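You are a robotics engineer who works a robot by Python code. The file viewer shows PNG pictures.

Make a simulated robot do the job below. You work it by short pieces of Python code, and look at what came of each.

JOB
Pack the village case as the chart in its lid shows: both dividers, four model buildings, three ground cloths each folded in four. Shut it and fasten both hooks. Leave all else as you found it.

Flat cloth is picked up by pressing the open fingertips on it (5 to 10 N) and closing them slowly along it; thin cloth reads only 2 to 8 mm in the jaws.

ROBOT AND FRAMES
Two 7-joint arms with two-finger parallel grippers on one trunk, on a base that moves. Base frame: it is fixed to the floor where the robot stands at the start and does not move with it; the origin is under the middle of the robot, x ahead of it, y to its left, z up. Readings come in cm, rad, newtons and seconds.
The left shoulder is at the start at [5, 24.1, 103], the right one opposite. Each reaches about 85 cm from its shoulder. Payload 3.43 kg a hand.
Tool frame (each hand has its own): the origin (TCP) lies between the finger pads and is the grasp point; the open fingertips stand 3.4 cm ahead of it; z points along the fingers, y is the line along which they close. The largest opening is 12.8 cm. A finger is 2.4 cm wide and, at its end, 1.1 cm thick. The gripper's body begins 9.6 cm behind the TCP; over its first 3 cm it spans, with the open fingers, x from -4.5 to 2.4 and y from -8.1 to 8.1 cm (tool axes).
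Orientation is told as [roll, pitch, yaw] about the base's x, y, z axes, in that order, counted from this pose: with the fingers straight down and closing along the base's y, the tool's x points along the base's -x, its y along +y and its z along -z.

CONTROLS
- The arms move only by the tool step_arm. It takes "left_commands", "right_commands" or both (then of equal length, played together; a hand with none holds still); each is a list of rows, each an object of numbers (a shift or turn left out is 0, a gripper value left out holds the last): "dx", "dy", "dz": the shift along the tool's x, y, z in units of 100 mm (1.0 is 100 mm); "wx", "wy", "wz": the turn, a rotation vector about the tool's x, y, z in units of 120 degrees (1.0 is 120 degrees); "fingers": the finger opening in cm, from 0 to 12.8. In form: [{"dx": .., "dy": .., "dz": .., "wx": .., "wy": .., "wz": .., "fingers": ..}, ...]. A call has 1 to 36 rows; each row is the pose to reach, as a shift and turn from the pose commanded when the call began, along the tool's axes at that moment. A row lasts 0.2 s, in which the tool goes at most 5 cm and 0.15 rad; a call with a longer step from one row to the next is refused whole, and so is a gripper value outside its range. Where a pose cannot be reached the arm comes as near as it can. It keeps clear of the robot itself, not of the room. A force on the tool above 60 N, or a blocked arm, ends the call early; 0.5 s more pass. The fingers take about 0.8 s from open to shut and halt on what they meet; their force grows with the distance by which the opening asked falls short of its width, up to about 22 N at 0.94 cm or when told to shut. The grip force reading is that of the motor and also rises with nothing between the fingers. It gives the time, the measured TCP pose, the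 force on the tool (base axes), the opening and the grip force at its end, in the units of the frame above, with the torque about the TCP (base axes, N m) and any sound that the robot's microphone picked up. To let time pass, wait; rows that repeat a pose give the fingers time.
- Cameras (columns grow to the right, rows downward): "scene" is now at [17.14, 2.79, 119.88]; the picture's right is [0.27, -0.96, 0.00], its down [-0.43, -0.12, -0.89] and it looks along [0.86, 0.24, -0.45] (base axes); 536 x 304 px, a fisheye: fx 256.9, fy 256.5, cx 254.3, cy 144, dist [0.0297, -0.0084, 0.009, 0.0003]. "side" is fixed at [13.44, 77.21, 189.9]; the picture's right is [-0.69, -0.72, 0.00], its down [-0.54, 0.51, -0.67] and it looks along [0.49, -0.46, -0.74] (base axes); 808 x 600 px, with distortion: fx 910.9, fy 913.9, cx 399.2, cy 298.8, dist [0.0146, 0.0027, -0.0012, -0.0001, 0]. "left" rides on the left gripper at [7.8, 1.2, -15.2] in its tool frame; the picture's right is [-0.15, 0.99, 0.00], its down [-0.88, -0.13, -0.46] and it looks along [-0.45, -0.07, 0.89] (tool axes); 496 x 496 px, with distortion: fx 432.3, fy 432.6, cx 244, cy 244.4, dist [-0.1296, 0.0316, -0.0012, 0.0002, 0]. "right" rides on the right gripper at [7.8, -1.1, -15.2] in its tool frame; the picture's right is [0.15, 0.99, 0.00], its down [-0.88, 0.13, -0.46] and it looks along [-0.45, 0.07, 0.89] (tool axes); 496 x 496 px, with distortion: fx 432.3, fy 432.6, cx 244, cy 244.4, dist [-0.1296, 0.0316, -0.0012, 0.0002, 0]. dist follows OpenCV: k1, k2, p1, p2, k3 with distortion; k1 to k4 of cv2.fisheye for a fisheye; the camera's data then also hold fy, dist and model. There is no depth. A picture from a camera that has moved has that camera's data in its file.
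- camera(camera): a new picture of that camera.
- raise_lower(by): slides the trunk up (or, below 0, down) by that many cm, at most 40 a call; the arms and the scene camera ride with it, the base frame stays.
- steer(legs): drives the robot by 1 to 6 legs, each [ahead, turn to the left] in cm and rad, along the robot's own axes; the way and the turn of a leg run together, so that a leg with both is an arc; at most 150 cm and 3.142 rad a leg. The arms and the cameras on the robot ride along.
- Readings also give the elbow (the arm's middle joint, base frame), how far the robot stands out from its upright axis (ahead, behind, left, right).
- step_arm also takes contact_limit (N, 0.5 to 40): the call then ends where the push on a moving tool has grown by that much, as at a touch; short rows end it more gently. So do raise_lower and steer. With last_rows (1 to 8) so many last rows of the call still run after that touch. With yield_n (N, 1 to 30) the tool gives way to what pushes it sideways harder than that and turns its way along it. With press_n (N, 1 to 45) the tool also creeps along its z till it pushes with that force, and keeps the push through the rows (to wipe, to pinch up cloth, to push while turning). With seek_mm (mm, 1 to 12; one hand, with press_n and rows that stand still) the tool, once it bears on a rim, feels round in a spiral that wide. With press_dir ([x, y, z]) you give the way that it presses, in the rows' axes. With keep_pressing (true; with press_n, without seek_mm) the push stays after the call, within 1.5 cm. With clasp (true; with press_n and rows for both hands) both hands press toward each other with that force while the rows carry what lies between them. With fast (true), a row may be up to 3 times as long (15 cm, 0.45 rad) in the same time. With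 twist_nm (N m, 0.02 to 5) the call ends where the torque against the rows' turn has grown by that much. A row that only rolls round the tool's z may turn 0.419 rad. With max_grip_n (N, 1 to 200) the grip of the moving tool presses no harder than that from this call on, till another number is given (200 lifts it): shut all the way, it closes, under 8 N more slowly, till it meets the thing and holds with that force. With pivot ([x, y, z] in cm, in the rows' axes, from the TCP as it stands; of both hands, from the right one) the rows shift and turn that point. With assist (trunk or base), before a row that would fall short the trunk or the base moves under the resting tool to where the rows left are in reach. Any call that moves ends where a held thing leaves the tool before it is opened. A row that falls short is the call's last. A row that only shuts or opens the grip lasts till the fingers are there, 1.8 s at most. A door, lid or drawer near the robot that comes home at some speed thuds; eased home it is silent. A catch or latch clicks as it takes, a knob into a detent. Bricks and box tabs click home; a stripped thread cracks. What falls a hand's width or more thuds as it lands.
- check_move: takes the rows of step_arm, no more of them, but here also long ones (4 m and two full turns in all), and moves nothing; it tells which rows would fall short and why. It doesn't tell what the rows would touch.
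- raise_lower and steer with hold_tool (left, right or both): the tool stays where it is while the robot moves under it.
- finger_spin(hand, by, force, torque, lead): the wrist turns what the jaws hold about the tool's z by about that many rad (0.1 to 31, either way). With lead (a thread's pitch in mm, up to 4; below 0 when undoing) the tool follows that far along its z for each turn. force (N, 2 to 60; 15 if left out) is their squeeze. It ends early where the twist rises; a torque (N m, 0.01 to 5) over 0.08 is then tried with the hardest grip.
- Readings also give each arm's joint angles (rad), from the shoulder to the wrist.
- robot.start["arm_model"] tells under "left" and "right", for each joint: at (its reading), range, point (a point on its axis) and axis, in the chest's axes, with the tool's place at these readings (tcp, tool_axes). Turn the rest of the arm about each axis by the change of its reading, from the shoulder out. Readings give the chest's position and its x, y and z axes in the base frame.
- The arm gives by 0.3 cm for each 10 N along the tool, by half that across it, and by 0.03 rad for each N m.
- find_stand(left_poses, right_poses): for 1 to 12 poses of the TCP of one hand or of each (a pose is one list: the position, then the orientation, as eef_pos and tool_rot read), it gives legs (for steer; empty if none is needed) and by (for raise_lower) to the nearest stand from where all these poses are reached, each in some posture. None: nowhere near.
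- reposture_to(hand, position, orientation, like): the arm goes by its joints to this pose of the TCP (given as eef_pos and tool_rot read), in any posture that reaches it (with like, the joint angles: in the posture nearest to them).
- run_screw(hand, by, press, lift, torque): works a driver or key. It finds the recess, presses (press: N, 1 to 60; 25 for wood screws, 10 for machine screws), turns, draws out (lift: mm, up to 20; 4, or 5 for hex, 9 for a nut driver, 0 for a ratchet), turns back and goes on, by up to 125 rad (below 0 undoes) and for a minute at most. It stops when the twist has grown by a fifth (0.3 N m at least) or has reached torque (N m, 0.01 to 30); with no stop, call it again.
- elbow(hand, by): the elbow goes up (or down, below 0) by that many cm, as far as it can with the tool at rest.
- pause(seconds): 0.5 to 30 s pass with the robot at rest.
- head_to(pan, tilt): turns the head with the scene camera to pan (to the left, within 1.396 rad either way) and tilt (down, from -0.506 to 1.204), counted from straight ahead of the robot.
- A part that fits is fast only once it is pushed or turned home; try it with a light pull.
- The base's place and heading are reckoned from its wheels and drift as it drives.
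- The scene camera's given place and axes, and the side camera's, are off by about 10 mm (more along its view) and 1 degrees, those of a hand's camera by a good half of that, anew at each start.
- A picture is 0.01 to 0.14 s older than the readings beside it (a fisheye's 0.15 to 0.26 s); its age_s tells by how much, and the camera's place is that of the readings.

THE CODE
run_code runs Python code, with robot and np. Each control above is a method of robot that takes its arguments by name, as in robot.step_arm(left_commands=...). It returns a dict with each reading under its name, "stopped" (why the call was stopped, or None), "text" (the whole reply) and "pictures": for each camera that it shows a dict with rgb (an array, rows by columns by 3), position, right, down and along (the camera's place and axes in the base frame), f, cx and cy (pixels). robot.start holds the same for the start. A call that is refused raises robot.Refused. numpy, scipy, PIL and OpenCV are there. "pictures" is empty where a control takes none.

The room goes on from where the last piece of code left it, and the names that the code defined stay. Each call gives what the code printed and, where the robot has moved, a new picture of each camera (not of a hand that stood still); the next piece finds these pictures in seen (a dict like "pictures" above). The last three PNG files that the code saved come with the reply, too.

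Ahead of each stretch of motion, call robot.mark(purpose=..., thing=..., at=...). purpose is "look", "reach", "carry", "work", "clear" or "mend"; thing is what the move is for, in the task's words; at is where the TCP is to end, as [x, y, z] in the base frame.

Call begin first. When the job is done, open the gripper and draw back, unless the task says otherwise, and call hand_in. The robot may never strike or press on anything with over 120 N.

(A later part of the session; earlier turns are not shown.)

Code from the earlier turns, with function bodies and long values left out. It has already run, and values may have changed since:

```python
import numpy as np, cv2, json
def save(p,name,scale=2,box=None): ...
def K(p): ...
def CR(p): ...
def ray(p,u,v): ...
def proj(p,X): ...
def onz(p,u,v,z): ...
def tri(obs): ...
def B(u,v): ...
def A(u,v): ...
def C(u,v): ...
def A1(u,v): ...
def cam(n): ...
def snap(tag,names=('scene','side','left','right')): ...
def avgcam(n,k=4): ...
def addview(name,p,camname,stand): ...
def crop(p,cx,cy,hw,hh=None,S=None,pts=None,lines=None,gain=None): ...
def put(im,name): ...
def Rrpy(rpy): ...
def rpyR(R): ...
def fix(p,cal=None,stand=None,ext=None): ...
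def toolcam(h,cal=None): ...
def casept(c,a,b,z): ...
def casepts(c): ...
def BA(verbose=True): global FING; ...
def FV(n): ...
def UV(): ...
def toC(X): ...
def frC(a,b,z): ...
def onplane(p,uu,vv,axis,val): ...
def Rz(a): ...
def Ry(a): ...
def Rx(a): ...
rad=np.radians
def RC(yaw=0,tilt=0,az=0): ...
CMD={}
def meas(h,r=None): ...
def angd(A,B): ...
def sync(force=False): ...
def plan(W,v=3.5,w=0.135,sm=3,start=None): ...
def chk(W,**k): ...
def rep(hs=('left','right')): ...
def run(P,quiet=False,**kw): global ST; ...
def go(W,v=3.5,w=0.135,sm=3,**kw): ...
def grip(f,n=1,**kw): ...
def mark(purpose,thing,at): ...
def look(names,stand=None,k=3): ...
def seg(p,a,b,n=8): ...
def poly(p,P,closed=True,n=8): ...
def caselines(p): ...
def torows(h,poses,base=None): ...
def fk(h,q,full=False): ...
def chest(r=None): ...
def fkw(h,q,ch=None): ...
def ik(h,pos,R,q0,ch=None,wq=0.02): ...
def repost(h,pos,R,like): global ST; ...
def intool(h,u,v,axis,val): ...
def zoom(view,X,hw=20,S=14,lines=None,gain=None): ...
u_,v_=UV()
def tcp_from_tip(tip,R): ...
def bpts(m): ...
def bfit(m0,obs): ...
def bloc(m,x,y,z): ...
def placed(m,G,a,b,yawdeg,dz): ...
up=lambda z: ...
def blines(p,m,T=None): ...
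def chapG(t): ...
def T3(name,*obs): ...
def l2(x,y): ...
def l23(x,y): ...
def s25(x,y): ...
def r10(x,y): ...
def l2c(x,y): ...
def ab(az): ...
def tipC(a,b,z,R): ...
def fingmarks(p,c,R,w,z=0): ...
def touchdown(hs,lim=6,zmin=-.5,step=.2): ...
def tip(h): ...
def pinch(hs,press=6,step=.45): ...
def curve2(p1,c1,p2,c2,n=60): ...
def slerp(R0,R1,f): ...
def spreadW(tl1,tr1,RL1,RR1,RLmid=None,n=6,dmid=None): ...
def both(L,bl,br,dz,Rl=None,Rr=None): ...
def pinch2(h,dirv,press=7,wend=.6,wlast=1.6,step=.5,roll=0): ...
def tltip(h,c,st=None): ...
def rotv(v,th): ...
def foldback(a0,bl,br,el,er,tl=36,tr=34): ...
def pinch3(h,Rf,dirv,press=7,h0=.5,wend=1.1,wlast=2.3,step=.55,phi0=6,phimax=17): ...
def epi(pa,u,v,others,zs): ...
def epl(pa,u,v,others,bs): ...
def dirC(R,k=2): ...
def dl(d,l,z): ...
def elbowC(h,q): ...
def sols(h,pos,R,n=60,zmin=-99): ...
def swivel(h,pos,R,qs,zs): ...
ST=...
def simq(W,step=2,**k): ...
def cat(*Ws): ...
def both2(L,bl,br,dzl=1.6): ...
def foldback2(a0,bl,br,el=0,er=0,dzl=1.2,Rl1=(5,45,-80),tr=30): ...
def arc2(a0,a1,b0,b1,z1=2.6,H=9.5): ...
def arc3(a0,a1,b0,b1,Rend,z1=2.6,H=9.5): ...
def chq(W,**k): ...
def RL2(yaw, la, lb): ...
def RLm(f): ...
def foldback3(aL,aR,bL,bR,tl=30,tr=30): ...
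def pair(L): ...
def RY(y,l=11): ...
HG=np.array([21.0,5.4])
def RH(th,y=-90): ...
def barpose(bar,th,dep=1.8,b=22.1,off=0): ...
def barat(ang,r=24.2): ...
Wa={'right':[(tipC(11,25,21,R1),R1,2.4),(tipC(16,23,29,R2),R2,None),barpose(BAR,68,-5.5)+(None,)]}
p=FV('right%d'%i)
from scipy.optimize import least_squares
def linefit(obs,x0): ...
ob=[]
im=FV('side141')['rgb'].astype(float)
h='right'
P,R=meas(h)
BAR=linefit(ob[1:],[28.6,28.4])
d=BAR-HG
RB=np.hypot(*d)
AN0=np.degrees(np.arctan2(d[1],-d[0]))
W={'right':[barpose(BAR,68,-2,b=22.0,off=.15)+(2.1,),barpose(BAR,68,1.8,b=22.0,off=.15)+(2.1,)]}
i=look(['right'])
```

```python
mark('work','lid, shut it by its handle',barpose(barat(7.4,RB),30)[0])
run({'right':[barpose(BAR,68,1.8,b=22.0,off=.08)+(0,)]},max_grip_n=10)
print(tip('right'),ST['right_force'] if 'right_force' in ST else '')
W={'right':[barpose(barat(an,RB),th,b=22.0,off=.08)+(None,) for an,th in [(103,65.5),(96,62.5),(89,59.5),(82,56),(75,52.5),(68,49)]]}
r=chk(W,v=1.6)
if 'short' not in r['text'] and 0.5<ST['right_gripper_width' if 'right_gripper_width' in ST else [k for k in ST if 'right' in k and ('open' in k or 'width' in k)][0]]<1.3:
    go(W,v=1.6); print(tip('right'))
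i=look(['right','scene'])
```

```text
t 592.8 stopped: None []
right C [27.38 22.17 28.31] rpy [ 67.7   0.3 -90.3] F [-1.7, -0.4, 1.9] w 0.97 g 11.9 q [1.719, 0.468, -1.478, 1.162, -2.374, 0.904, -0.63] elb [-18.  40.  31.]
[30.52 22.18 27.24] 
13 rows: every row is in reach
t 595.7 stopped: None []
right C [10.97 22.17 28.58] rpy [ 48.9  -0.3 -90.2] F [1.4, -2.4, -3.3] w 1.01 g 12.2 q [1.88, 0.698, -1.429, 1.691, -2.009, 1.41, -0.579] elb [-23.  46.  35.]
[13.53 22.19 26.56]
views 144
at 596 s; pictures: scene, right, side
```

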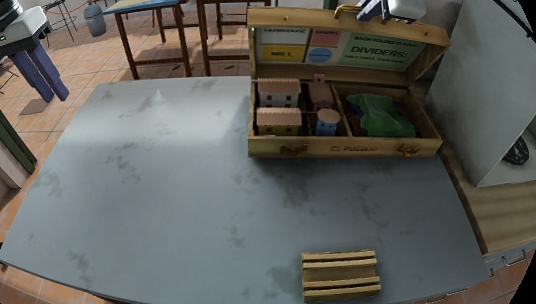

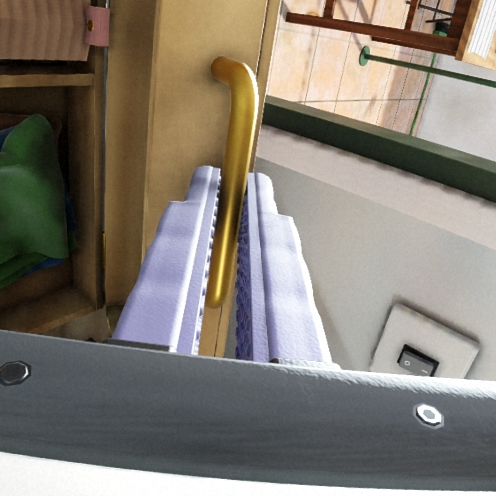

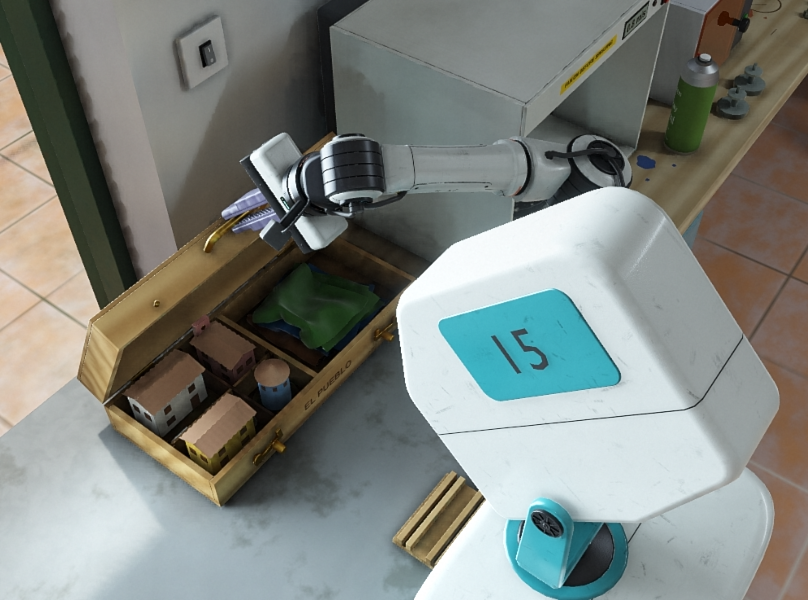

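```python
W={'right':[barpose(barat(an,RB),th,dep=dp,b=22.0,off=.08)+(None,) for an,th,dp in [(61,46.5,1.9),(54,44,2),(47,41.5,2),(40,39,2),(33,37,2),(26,35.5,2),(19,34,2)]]}
r=chk(W,v=1.6)
if 'short' not in r['text']:
    go(W,v=1.6); print(tip('right'))
i=look(['right','scene','side'])
put(crop(FV('scene%d'%i),350,120,110,55,S=4,gain=.7),'a.png')
```

```text
15 rows: every row is in reach
t 599.1 stopped: None []
right C [-2.39 22.1  14.45] rpy [ 34.3  -0.7 -90. ] F [-0.1, -0.8, 1.0] w 0.97 g 12.0 q [1.749, 0.885, -1.511, 2.173, -1.943, 1.508, -0.291] elb [-26.  50.  31.]
[-0.48 22.13 11.86]
views 145
crop origin (240, 65) scale 4
at 599 s; pictures: scene, right, side, a.png
```

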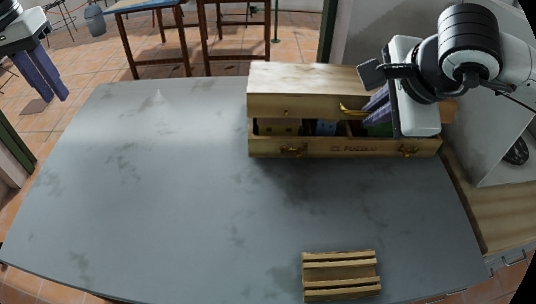

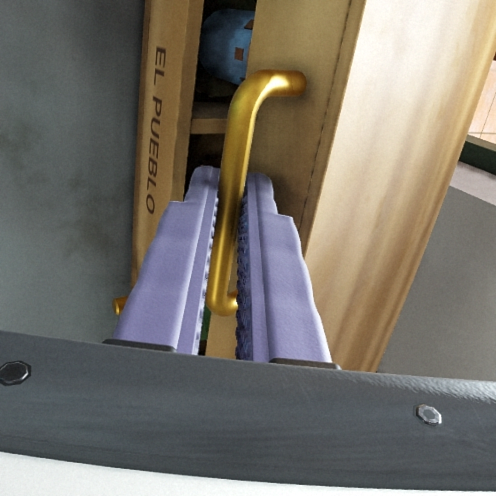

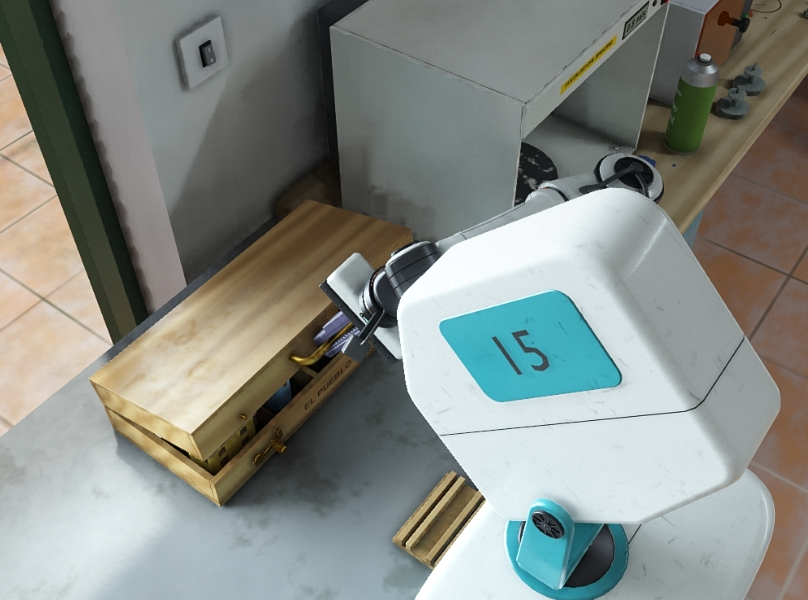

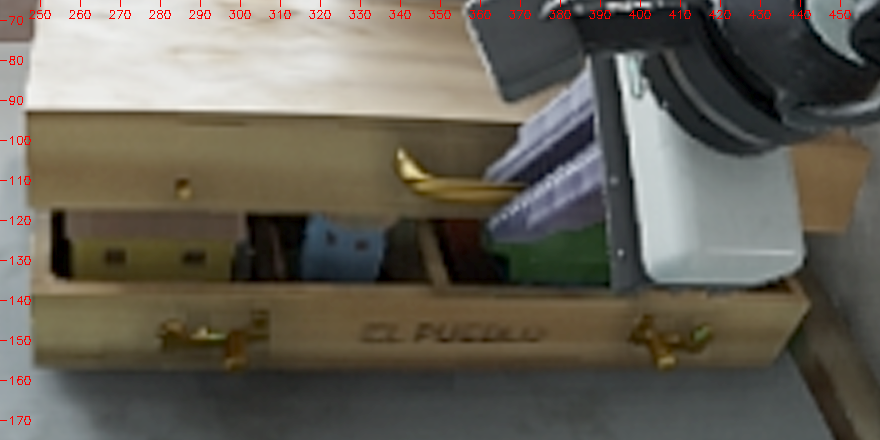

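```python
W={'right':[barpose(barat(an,RB),th,dep=1.95,b=22.0,off=.08)+(None,sp) for an,th,sp in [(14,32.5,.5),(10,31,.4),(5.6,30,.25)]]}
r=chk(W,sm=2)
if 'short' not in r['text']:
    go(W,sm=2,contact_limit=5); print(tip('right'))
P,R=meas('right'); c=toC(P+(3.4-1.95)*R[:,2]); print('bar',c, np.degrees(np.arctan2(c[2]-5.4,21-c[0])))
i=look(['right','scene','side'])
put(crop(FV('scene%d'%i),350,130,110,45,S=4,gain=.7),'a.png')
put(crop(FV('side%d'%i),240,430,140,90,S=3,gain=.7),'b.png')
```

```text
17 rows: every row is in reach
t 603.1 stopped: stopped in row 17 (right hand): the force on the tool changed by as much as was asked; the commanded pose now lies on the row's line, as far along as the tool got []
right C [-3.5  22.09  9.35] rpy [ 29.9  -1.1 -89.9] F [-1.1, -0.3, -1.4] w 0.97 g 13.0 q [1.658, 0.885, -1.557, 2.182, -1.986, 1.478, -0.272] elb [-25.  50.  29.]
[-1.8  22.15  6.62]
bar [-2.77474366 22.11582976  8.09584773] 6.469207968125498
views 146
crop origin (240, 85) scale 4
crop origin (100, 340) scale 3
at 603 s; pictures: scene, right, side, a.png, b.png
```

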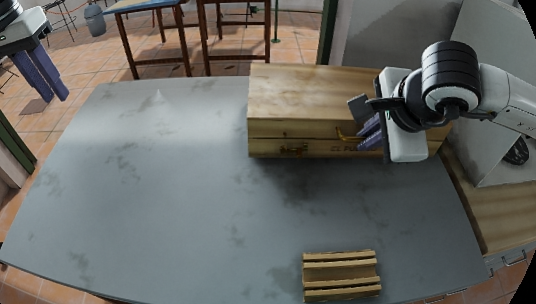

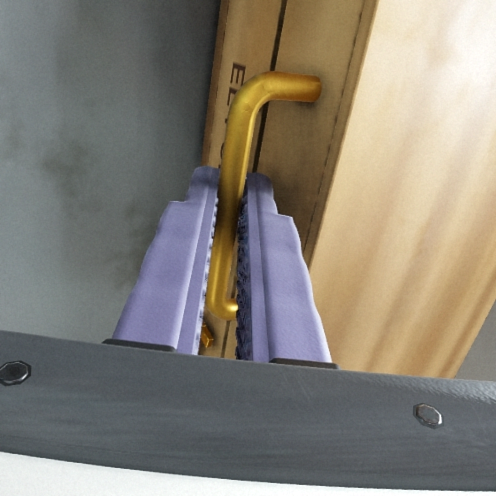

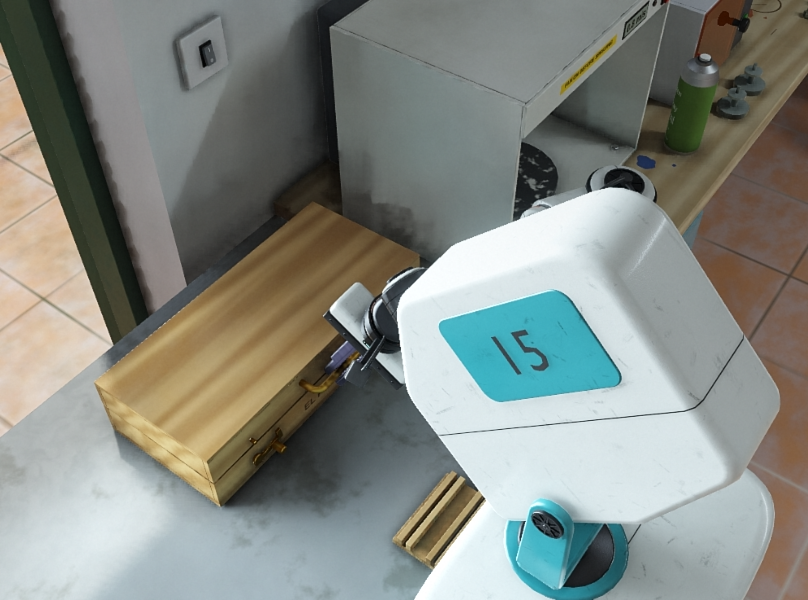

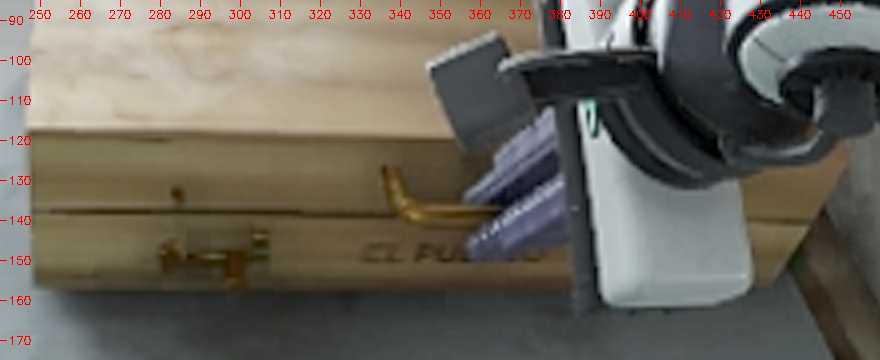

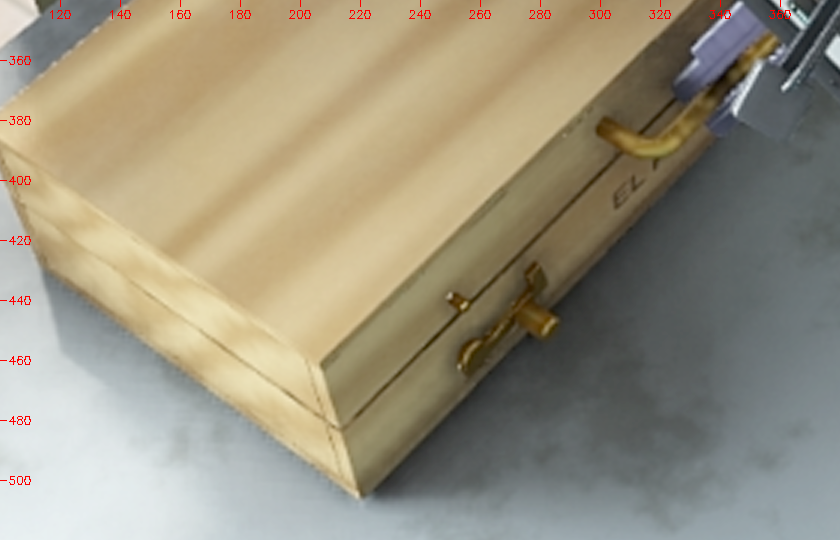

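```python
put(crop(FV('side146'),268,447,30,28,S=16,gain=.7),'a.png')
put(crop(FV('right137'),102,190,36,28,S=13,gain=.7),'b.png')
put(crop(FV('left134'),72,375,50,45,S=9,gain=.6),'c.png')
```

```text
crop origin (238, 419) scale 16
crop origin (66, 162) scale 13
crop origin (22, 330) scale 9
at 603 s; pictures: a.png, b.png, c.png
```

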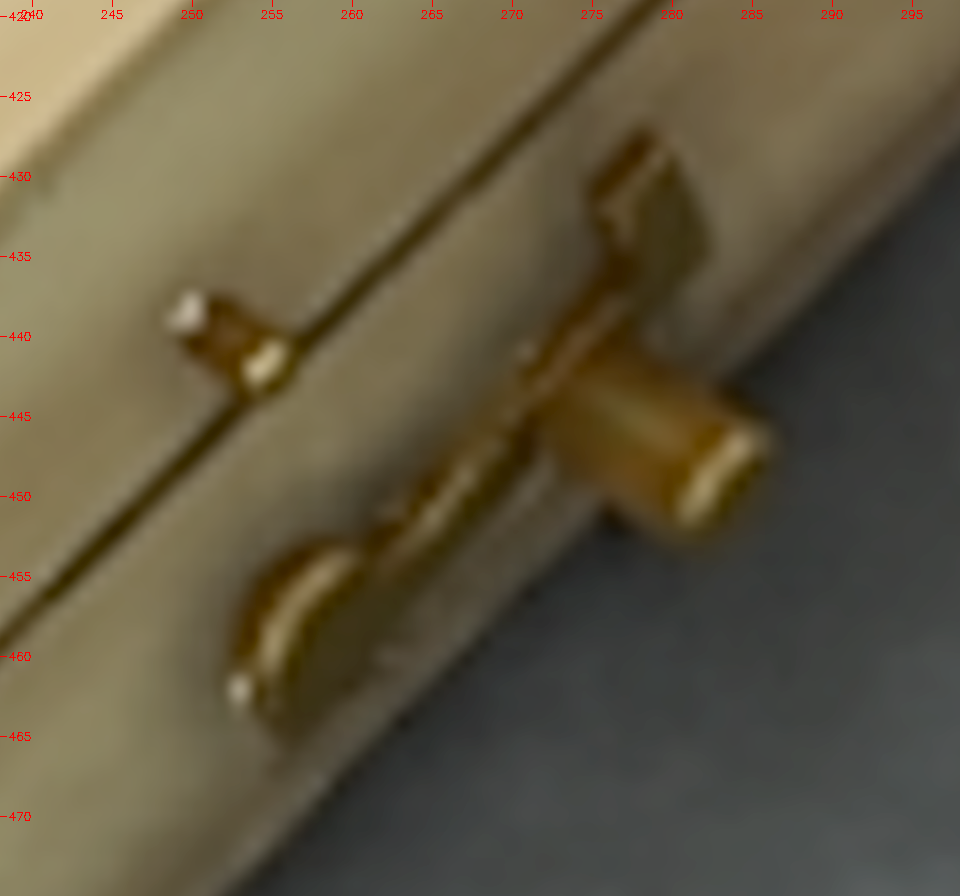

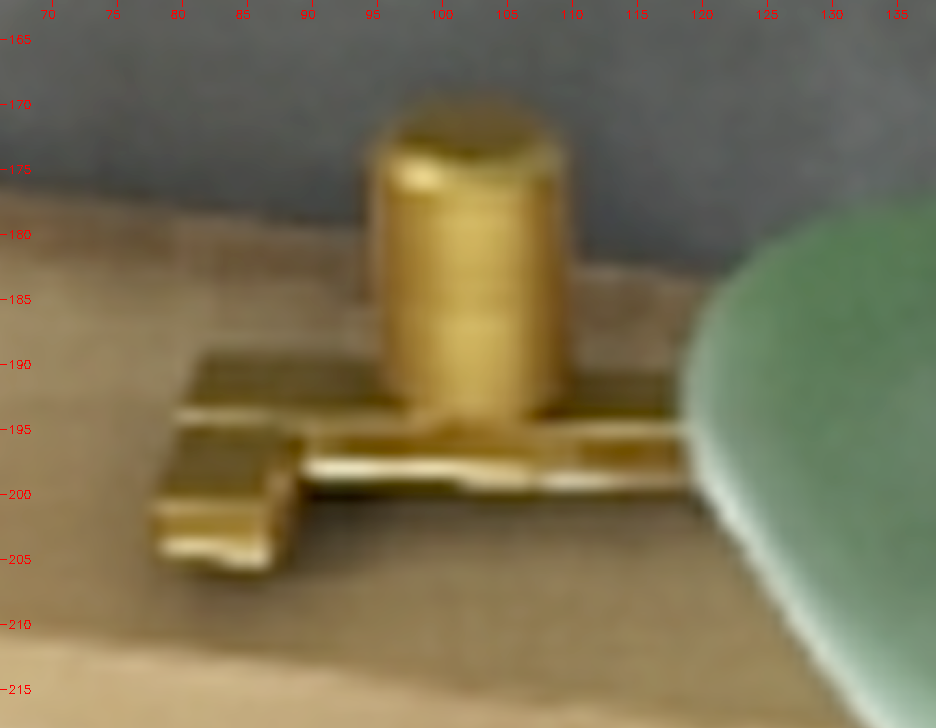

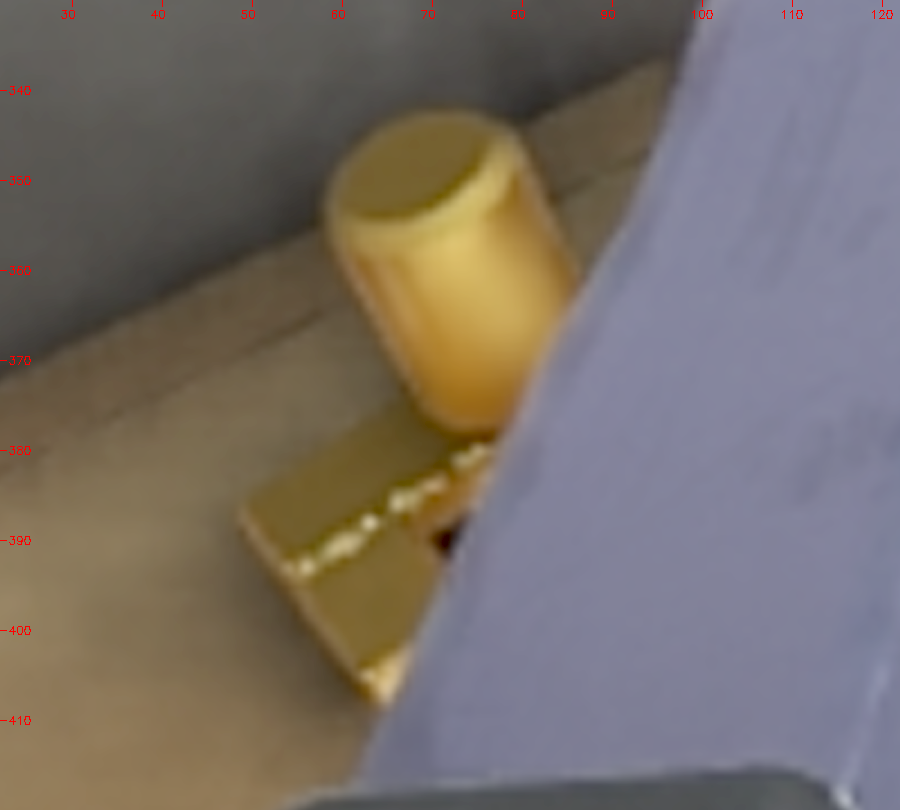

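```python
T3('knobL',('side146',283.5,449.5),('right137',102.3,172),('left134',68.5,348.5))
T3('armendL',('side146',282.5,434.5),('right137',81.5,189),('left134',48.5,387))
T3('billL',('side146',279.3,428.5),('right137',77.5,201),('left134',62,406))
s=FV('side146')
for nm,(u,v),aa in [('pivot',(258.3,459.3),(-.3,-.5,-.7)),('pinend',(255,442),(-.7,-.9,-1.1)),('pinbase',(250.5,439),(0,))]:
    print(nm,[np.round(onplane(s,u,v,0,a),2) for a in aa])
put(crop(FV('scene146'),293,143,22,18,S=20,gain=.7),'a.png')
put(crop(FV('scene141'),408,150,18,14,S=24,gain=.7),'b.png')
put(crop(FV('side141'),385,332,22,18,S=20,gain=.7),'c.png')
```

```text
knobL [-2.1 10.3  2.3] [0.1  0.04 0.06]
armendL [-0.2 12.2  2.1] [0.03 0.02 0.04]
billL [-0.1 11.8  4. ] [0.08 0.04 0.04]
pivot [array([-0.3 ,  7.24,  2.27]), array([-0.5 ,  7.09,  2.64]), array([-0.7 ,  6.94,  3.01])]
pinend [array([-0.7 ,  7.02,  6.9 ]), array([-0.9 ,  6.87,  7.26]), array([-1.1 ,  6.72,  7.61])]
pinbase [array([0.  , 6.96, 7.04])]
crop origin (271, 125) scale 20
crop origin (390, 136) scale 24
crop origin (363, 314) scale 20
at 603 s; pictures: a.png, b.png, c.png
```

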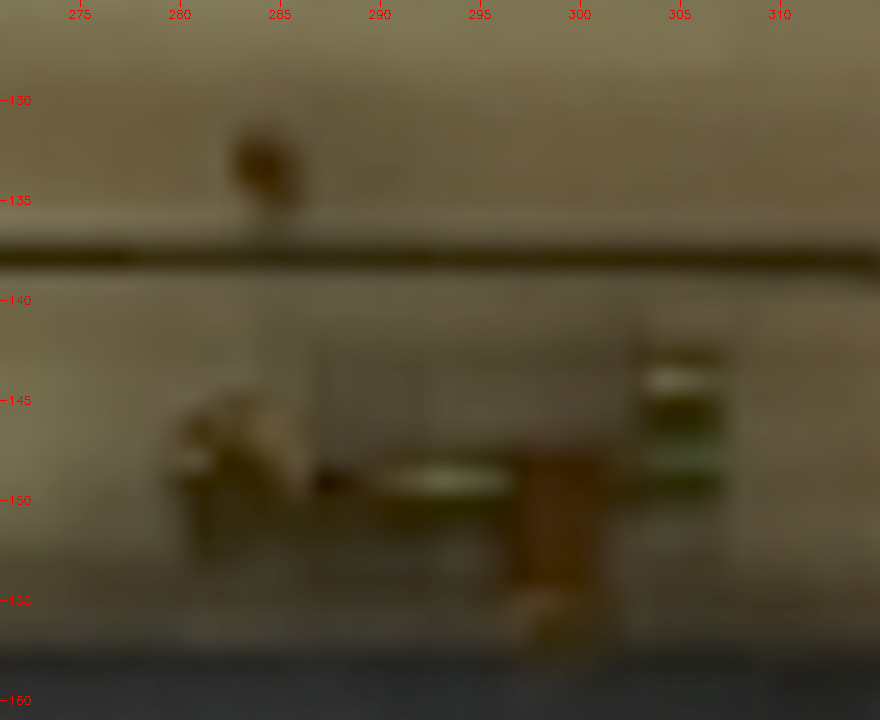

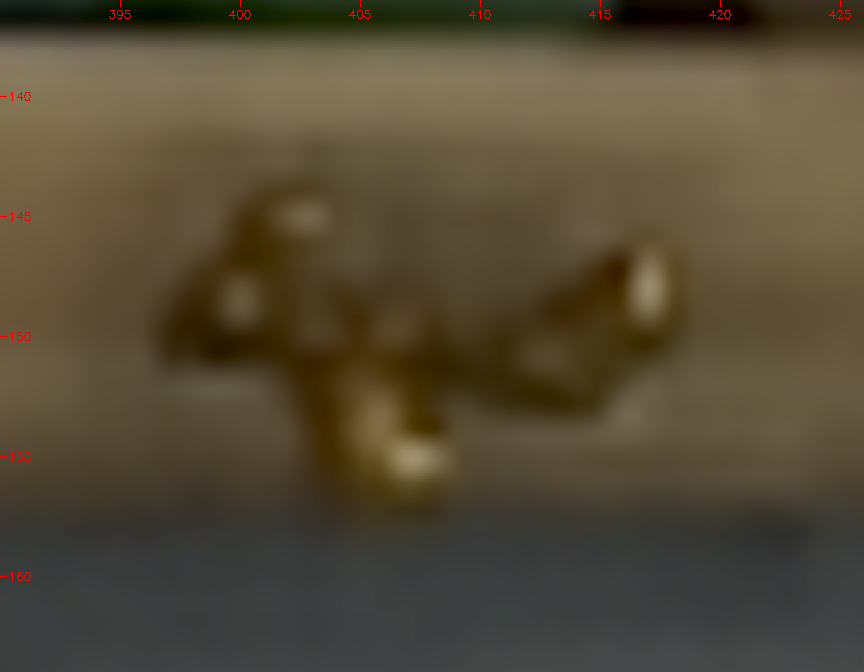

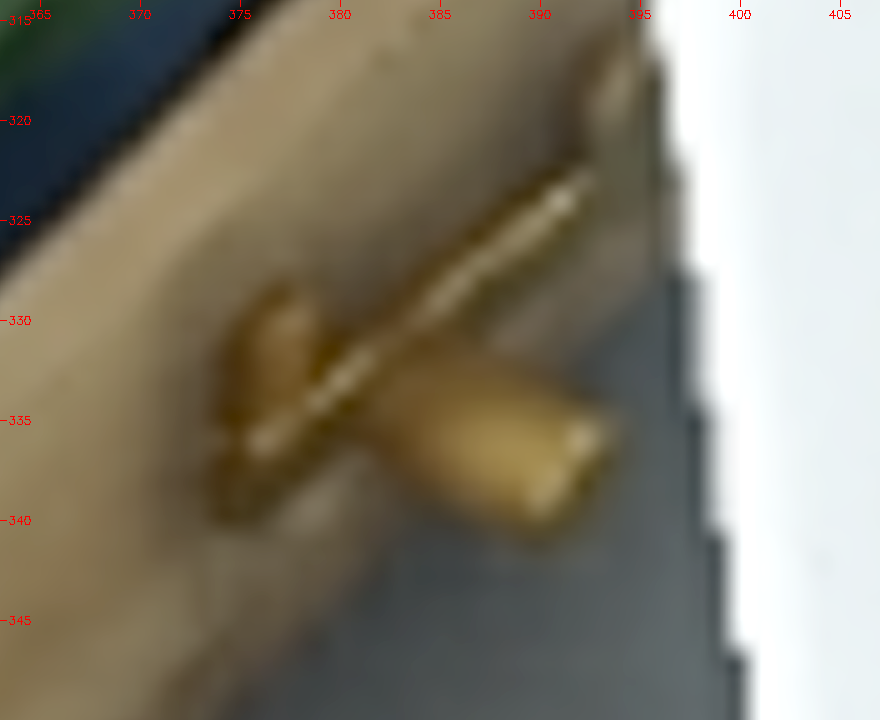

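```python
def tipK(a,b,z,R): return frC(a,b,z)-3.4*R[:,2]     # z in the case frame (no table offset)
RK=RC(0,35,0); dK=np.array([np.sin(rad(35)),0,-np.cos(rad(35))])
P0,R0=CMD['right']; n0=np.cos(rad(30))*u_+np.sin(rad(30))*up(1)
Ra=RC(-80,30,0); Rb=RC(-40,32,0)
pre=np.array([-1.75,33.9,1.6])-6.5*dK
Wr={'right':[(P0-3.6*R0[:,2]-.15*n0,R0,1.7,1.3),(tipK(-6.3,24,10.5,Ra),Ra,None),(tipK(-7.5,29.5,9.8,Rb),Rb,2.4),(tipK(*pre,RK),RK,2.6)]}
simq(Wr); r=chk(Wr)
W2={'right':[(tipK(-1.75,33.9,1.6,RK),RK,None),(tipK(-1.75,36.8,4.6,RK),RK,None),(tipK(-6,35,10,RK),RK,None),(tipK(-8,22,9,RK),RK,None),(tipK(-5.5,10.3,7,RK),RK,None),(tipK(-1.75,10.3,1.6,RK),RK,None),(tipK(-1.75,7.3,4.6,RK),RK,None)]}
simq(cat(Wr,W2)); r=chk(cat(Wr,W2))
P=plan(cat(Wr,W2)); q=np.array(ST['right_joint angles'])
for x in P['right'][::2]:
    q,e=ik('right',x[0],x[1],q,wq=.3); print(np.round(toC(x[0]+3.4*x[1][:,2]),1),np.round(q,2),np.round(elbowC('right',q)),round(e,2))
```

```text
right margin [1.2  1.16 0.94 0.1  0.85 0.47 0.89] min|q6| 1.28 elbow zmin 28 end [ 1.71  1.41 -1.63  2.38 -2.01  1.28 -2.11] [-40.  57.  28.] err 0.0
17 rows: every row is in reach
right margin [1.19 0.79 0.88 0.05 0.71 0.41 0.8 ] min|q6| 1.17 elbow zmin 27 end [ 1.66  0.39 -1.66  2.05 -2.13  1.54 -1.46] [-17.  37.  29.] err 0.0
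32 rows: every row is in reach
[-2.  22.1  6.7] [ 1.66  0.89 -1.55  2.19 -1.98  1.48 -0.27] [-26.  50.  29.] 0.0
[-3.2 22.1  8.6] [ 1.7   0.9  -1.52  2.22 -1.92  1.52 -0.26] [-26.  50.  30.] 0.0
[-5.8 23.8 10.2] [ 1.75  1.   -1.49  2.32 -1.85  1.54 -0.43] [-28.  52.  30.] 0.0
[-6.8 26.1 10.2] [ 1.76  1.1  -1.5   2.37 -1.85  1.51 -0.75] [-31.  54.  30.] 0.0
[-7.2 28.2 10. ] [ 1.77  1.2  -1.52  2.4  -1.86  1.48 -1.07] [-34.  55.  29.] 0.0
[-7.2 30.1  9.4] [ 1.76  1.28 -1.54  2.41 -1.89  1.43 -1.4 ] [-36.  56.  29.] 0.0
[-6.4 31.8  8.3] [ 1.74  1.34 -1.58  2.4  -1.95  1.37 -1.71] [-38.  57.  28.] 0.0
[-5.5 33.4  7. ] [ 1.71  1.39 -1.62  2.38 -2.01  1.29 -2.02] [-39.  57.  28.] 0.0
[-2.7 34.2  3.3] [ 1.63  1.35 -1.69  2.28 -2.12  1.17 -2.1 ] [-38.  57.  27.] 0.0
[-2.9 36.1  5.8] [ 1.68  1.41 -1.65  2.27 -2.02  1.2  -2.2 ] [-40.  57.  27.] 0.0
[-6.1 33.3  9.6] [ 1.77  1.39 -1.58  2.39 -1.92  1.35 -2.11] [-39.  57.  28.] 0.0
[-7.3 26.8  9.4] [ 1.77  1.17 -1.58  2.46 -1.97  1.45 -1.83] [-33.  55.  30.] 0.0
[-7.5 20.   8.6] [ 1.76  0.88 -1.59  2.44 -2.01  1.55 -1.59] [-26.  50.  31.] 0.0
[-6.1 13.3  7.5] [ 1.73  0.61 -1.61  2.3  -2.05  1.6  -1.45] [-20.  43.  31.] 0.0
[-3.3 10.2  3.9] [ 1.65  0.49 -1.68  2.16 -2.16  1.54 -1.45] [-18.  40.  29.] 0.0
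[-1.7  8.   3.9] [ 1.65  0.41 -1.67  2.06 -2.15  1.53 -1.46] [-17.  38.  29.] 0.0
at 603 s; pictures: scene, side
```

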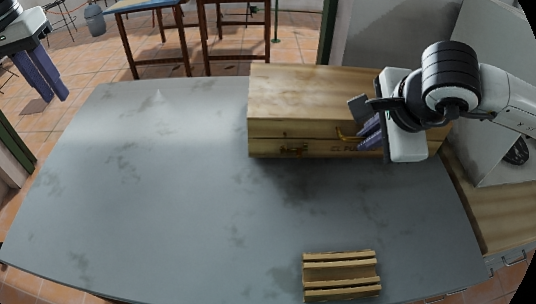

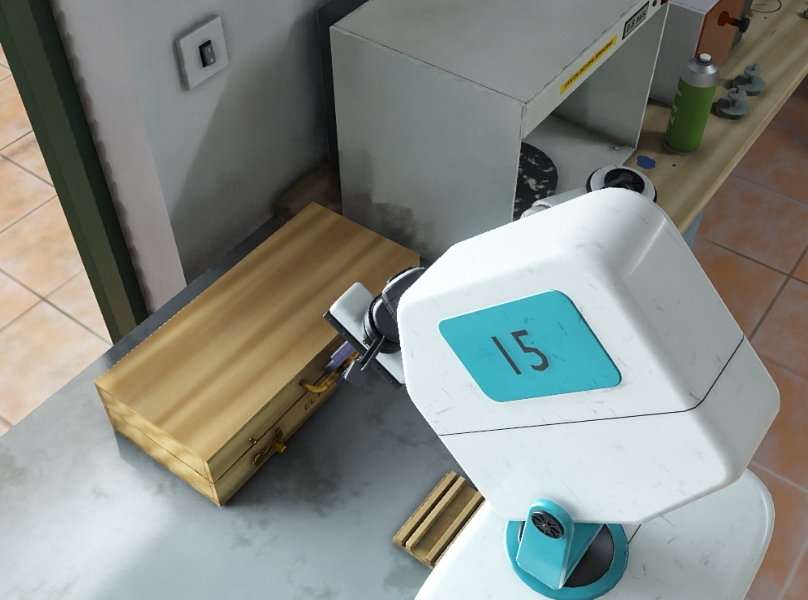

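```python
TH=28; RK=RC(0,TH,0); dK=np.array([np.sin(rad(TH)),0,-np.cos(rad(TH))])
Ra=RC(-80,29,0); Rb=RC(-40,28,0)
pre=np.array([-1.85,33.9,1.55])-6.5*dK
Wr={'right':[(P0-3.6*R0[:,2]-.15*n0,R0,1.7,1.3),(tipK(-6.0,24,10.6,Ra),Ra,None),(tipK(-6.8,29.5,9.8,Rb),Rb,2.4),(tipK(*pre,RK),RK,2.6)]}
simq(Wr); r=chk(Wr)
if 'short' not in r['text']:
    mark('clear','handle of the lid',Wr['right'][0][0])
    run({'right':[(P0-.15*n0,R0,1.7)]})
    mark('reach','right hook',tipK(-1.85,33.9,1.55,RK))
    go(Wr); print(tip('right'))
    i=look(['right','scene','side'])
    put(crop(FV('right%d'%i),215,160,110,90,S=4,gain=.7),'a.png')
```

```text
right margin [1.2  1.25 0.98 0.19 0.88 0.46 0.81] min|q6| 1.37 elbow zmin 28 end [ 1.73  1.32 -1.58  2.25 -1.84  1.37 -2.19] [-37.  57.  28.] err 0.0
17 rows: every row is in reach
t 604.2 stopped: None []
right C [-3.52 22.12  9.14] rpy [ 29.9  -0.1 -90.4] F [-0.9, 0.4, 0.6] w 1.69 g 0.0 q [1.649, 0.895, -1.555, 2.185, -1.99, 1.464, -0.262] elb [-26.  50.  28.]
  off right 0.46 0.014
t 608.1 stopped: None []
right C [-6.4  33.93  9.84] rpy [  0.9 -28.   -0.6] F [-0.5, 0.0, 0.6] w 2.38 g 0.1 q [1.7, 1.325, -1.569, 2.248, -1.852, 1.346, -2.187] elb [-37.  57.  28.]
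[-4.8  33.89  7.05]
views 147
crop origin (105, 70) scale 4
at 608 s; pictures: scene, right, side, a.png
```

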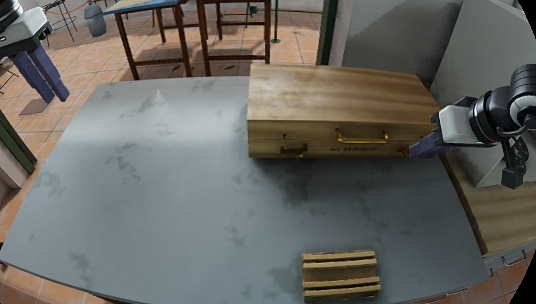

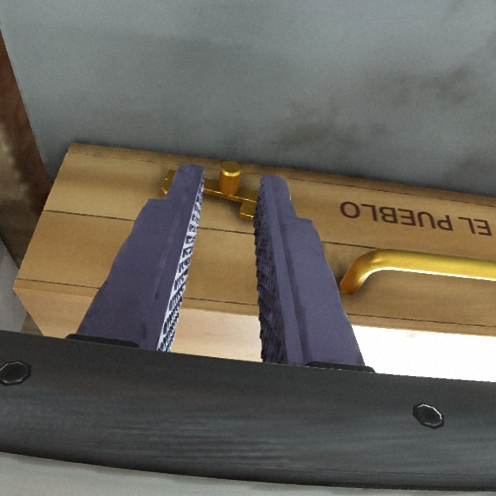

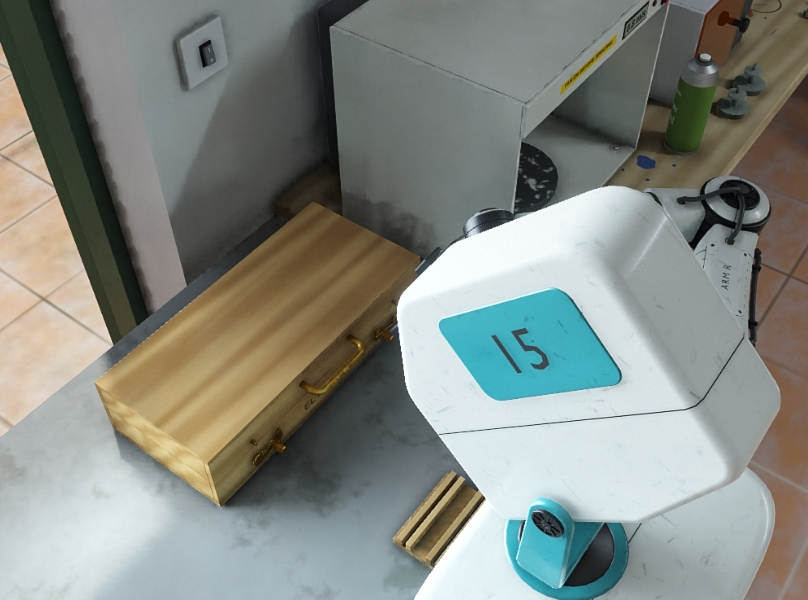

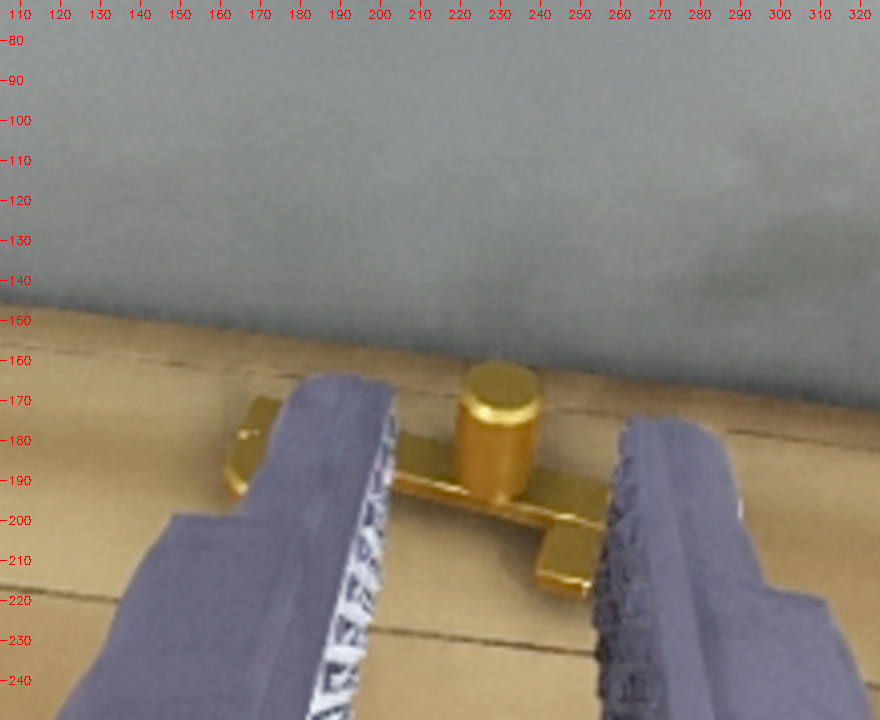

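```python
p=FV('right147')
T3('knobR',('right147',230.3,166.3),('side141',391.7,338.2),('scene141',406.3,157))
T3('knobR',('right147',230.3,166.3),('side141',391.7,338.2))
for nm,(u,v),zs in [('bottom',(200,156),(0,-.21)),('bottom',(300,169),(0,-.21)),('bottomcorner',(71,143),(0,-.21)),('seam',(225,230),(5.4,5.2)),('seamcorner',(44,210),(5.4,5.2))]:
    print(nm,[np.round(onplane(p,u,v,2,z),2) for z in zs])
for nm,(u,v),aa in [('knobend',(230.3,166.3),(-2.0,-2.2,-2.4)),('discR edge',(164,180),(-.3,-.5)),('arm lower edge',(210,179),(-.3,-.5)),('arm upper',(210,188),(-.3,-.5)),('arm lower edge',(252,189.5),(-.3,-.5)),('bill inner top',(239.5,212),(-.3,-.5)),('bill outer',(252,215),(-.3,-.5)),('knob base L',(218.5,186),(-.3,-.5)),('knob base R',(238,189),(-.3,-.5)),('knob L',(220,167),(-2.1,)),('knob R',(240.7,169.5),(-2.1,))]:
    print(nm,[np.round(onplane(p,u,v,0,a),2) for a in aa])
P,R=meas('right'); print(toC(P+3.4*R[:,2]))
for s in (-1,1): print(np.round(proj(p,P+3.4*R[:,2]+s*1.19*R[:,1]+1.2*R[:,0]),1))
put(crop(FV('side147'),380,325,25,22,S=18,gain=.7),'a.png')
```

```text
knobR [-2.3 33.9  2.8] [0.07 0.09 0.02]
knobR [-2.3 33.9  2.8] [0.08 0.08]
bottom [array([-0.18, 35.77,  0.  ]), array([ 0.02, 35.78, -0.21])]
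bottom [array([-0.15, 29.41,  0.  ]), array([ 0.05, 29.35, -0.21])]
bottomcorner [array([-0.04, 43.91,  0.  ]), array([ 0.17, 44.01, -0.21])]
seam [array([-0.08, 33.79,  5.4 ]), array([ 0.19, 33.78,  5.2 ])]
seamcorner [array([-0.03, 43.89,  5.4 ]), array([ 0.24, 44.02,  5.2 ])]
knobend [array([-2.  , 33.89,  2.38]), array([-2.2 , 33.89,  2.58]), array([-2.4 , 33.9 ,  2.77])]
discR edge [array([-0.3 , 37.63,  2.45]), array([-0.5 , 37.6 ,  2.63])]
arm lower edge [array([-0.3 , 34.96,  1.94]), array([-0.5 , 34.96,  2.13])]
arm upper [array([-0.3 , 34.9 ,  2.65]), array([-0.5 , 34.89,  2.83])]
arm lower edge [array([-0.3 , 32.42,  2.37]), array([-0.5 , 32.44,  2.55])]
bill inner top [array([-0.3 , 33.07,  4.19]), array([-0.5 , 33.08,  4.35])]
bill outer [array([-0.3 , 32.35,  4.3 ]), array([-0.5 , 32.37,  4.46])]
knob base L [array([-0.3 , 34.41,  2.42]), array([-0.5 , 34.41,  2.6 ])]
knob base R [array([-0.3 , 33.25,  2.47]), array([-0.5 , 33.26,  2.65])]
knob L [array([-2.1 , 34.46,  2.63])]
knob R [array([-2.1 , 33.3 ,  2.62])]
[-4.80245137 33.88664028  6.84136905]
[[206.2 164.1]]
[[260.4 171.4]]
crop origin (355, 303) scale 18
at 608 s; pictures: a.png
```

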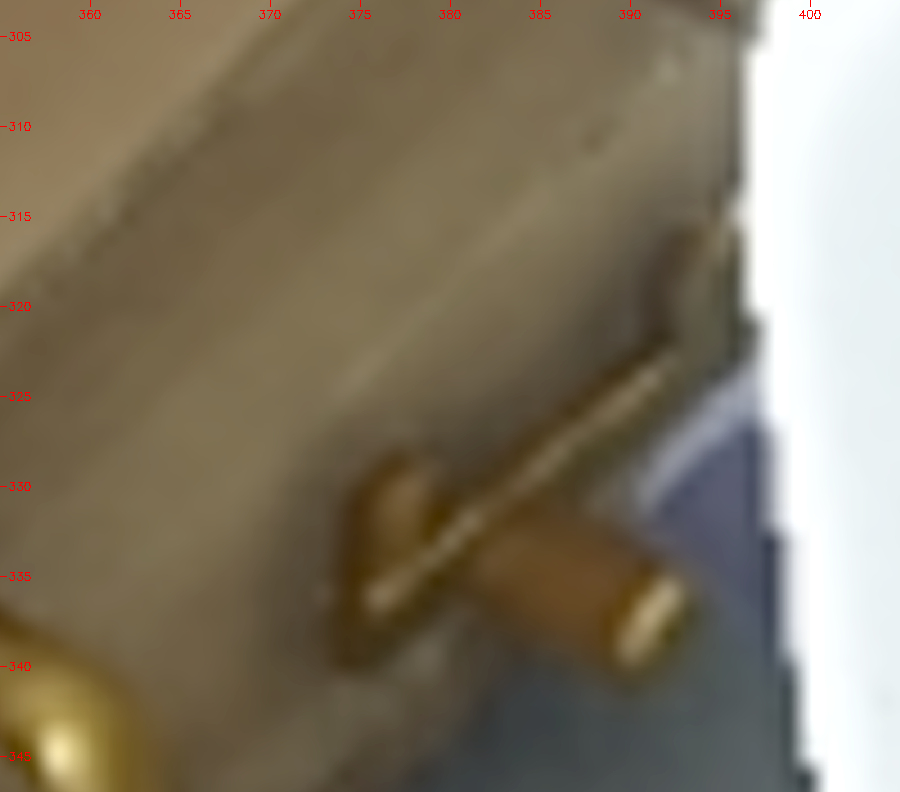

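```python
def mtip(h='right'):
    P,R=meas(h); return toC(P+3.4*R[:,2])
def ctip(h='right'):
    P,R=CMD[h]; return toC(P+3.4*R[:,2])
off=ctip()-mtip(); print(off)
G=np.array([-1.95,33.88,1.75])
W={'right':[(tipK(*(G+off*.8),RK),RK,2.4)]}
r=chk(W,v=1.3)
mark('reach','right hook',W['right'][-1][0])
go(W,v=1.3,contact_limit=6); print(mtip(),ctip())
i=look(['right'])
put(crop(FV('right%d'%i),230,200,110,90,S=4,gain=.7),'a.png')
```

```text
[-0.09911379  0.01335972  0.4477903 ]
7 rows: every row is in reach
  off right 0.43 0.016
t 610.9 stopped: None []
right C [-3.53 33.85  4.69] rpy [  1.  -28.   -0.8] F [0.6, -0.4, 1.0] w 2.38 g 0.0 q [1.58, 1.257, -1.628, 2.15, -1.986, 1.22, -2.169] elb [-35.  56.  27.]
[-1.9356891  33.81608421  1.69141857] [-2.02929103 33.89068778  2.10823224]
views 148
crop origin (120, 110) scale 4
at 611 s; pictures: scene, right, side, a.png
```

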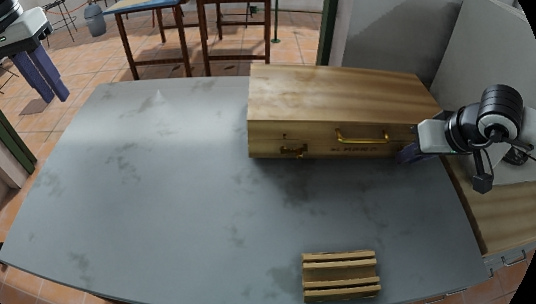

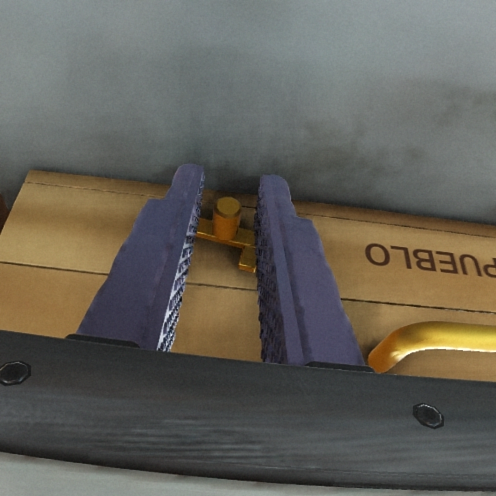

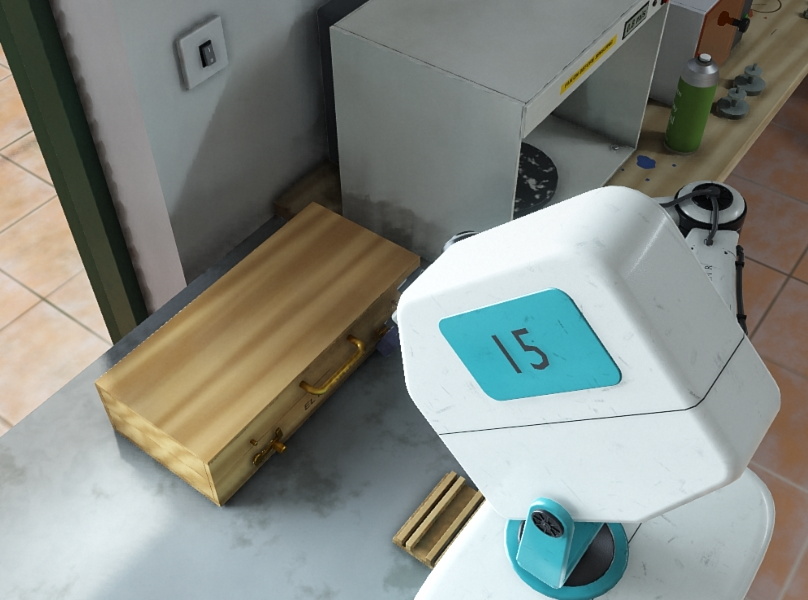

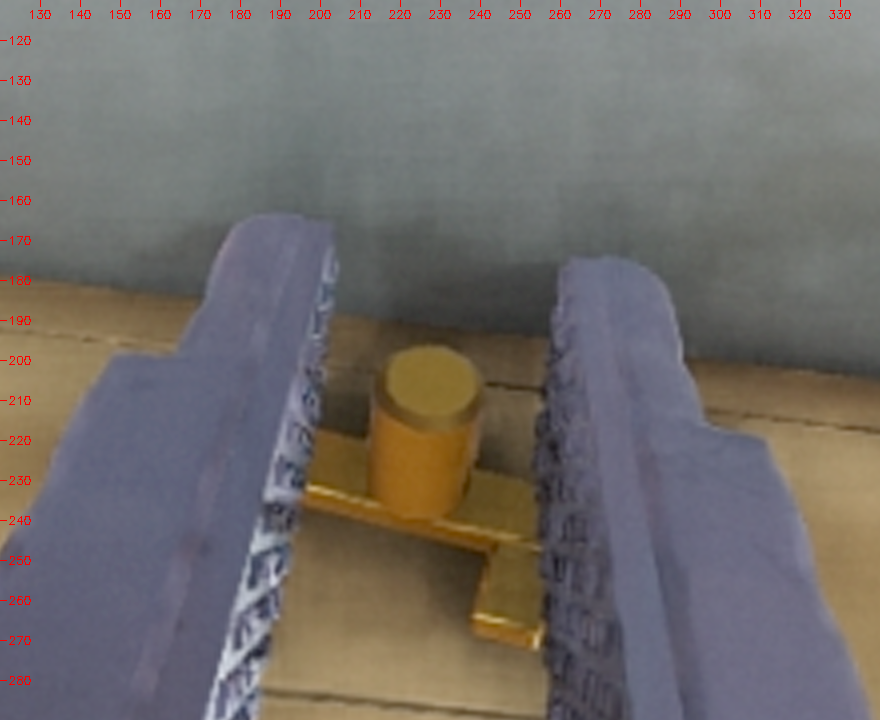

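```python
k=T3('knobR',('right147',230.3,166.3),('right148',227.7,206.3))
b1=T3('bill inner top',('right147',239.5,212),('right148',238.3,264))
b2=T3('bill inner root',('right147',242,200),('right148',243,246))
p=FV('right148')
for nm,(u,v) in [('lo',(205,218.3)),('up',(203,232.5)),('lo',(250,230)),('up',(250,245))]:
    print(nm,[np.round(onplane(p,u,v,0,a),2) for a in (-.4,-.6)])
print('seam',onplane(p,220,286,2,5.4),'bottom',onplane(p,230,191.5,2,0))
mark('work','right hook, fasten it',tipK(-1.95,36.5,4.3,RK))
grip({'right':0},max_grip_n=7); print(mtip())
i=look(['right'])
put(crop(FV('right%d'%i),230,200,110,90,S=4,gain=.7),'a.png')
```

```text
knobR [-2.8 33.9  3.2] [0.01 0.01]
bill inner top [-1.  33.1  4.7] [0.02 0.02]
bill inner root [-0.6 33.   3.5] [0.02 0.02]
lo [array([-0.4 , 34.81,  2.06]), array([-0.6 , 34.8 ,  2.22])]
up [array([-0.4 , 34.82,  2.89]), array([-0.6 , 34.81,  3.04])]
lo [array([-0.4 , 32.66,  2.45]), array([-0.6 , 32.68,  2.6 ])]
up [array([-0.4 , 32.63,  3.3 ]), array([-0.6 , 32.65,  3.44])]
seam [-0.08938743 33.81267637  5.4       ] bottom [-0.14640456 33.74172059  0.        ]
  off right 0.44 0.015
t 612.3 stopped: None []
right C [-3.53 33.89  4.68] rpy [  0.9 -28.1  -0.7] F [0.7, -0.4, 1.0] w 1.15 g 9.2 q [1.58, 1.257, -1.628, 2.15, -1.986, 1.22, -2.169] elb [-35.  56.  27.]
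[-1.92914224 33.85739441  1.68296747]
views 149
crop origin (120, 110) scale 4
at 612 s; pictures: scene, right, side, a.png
```

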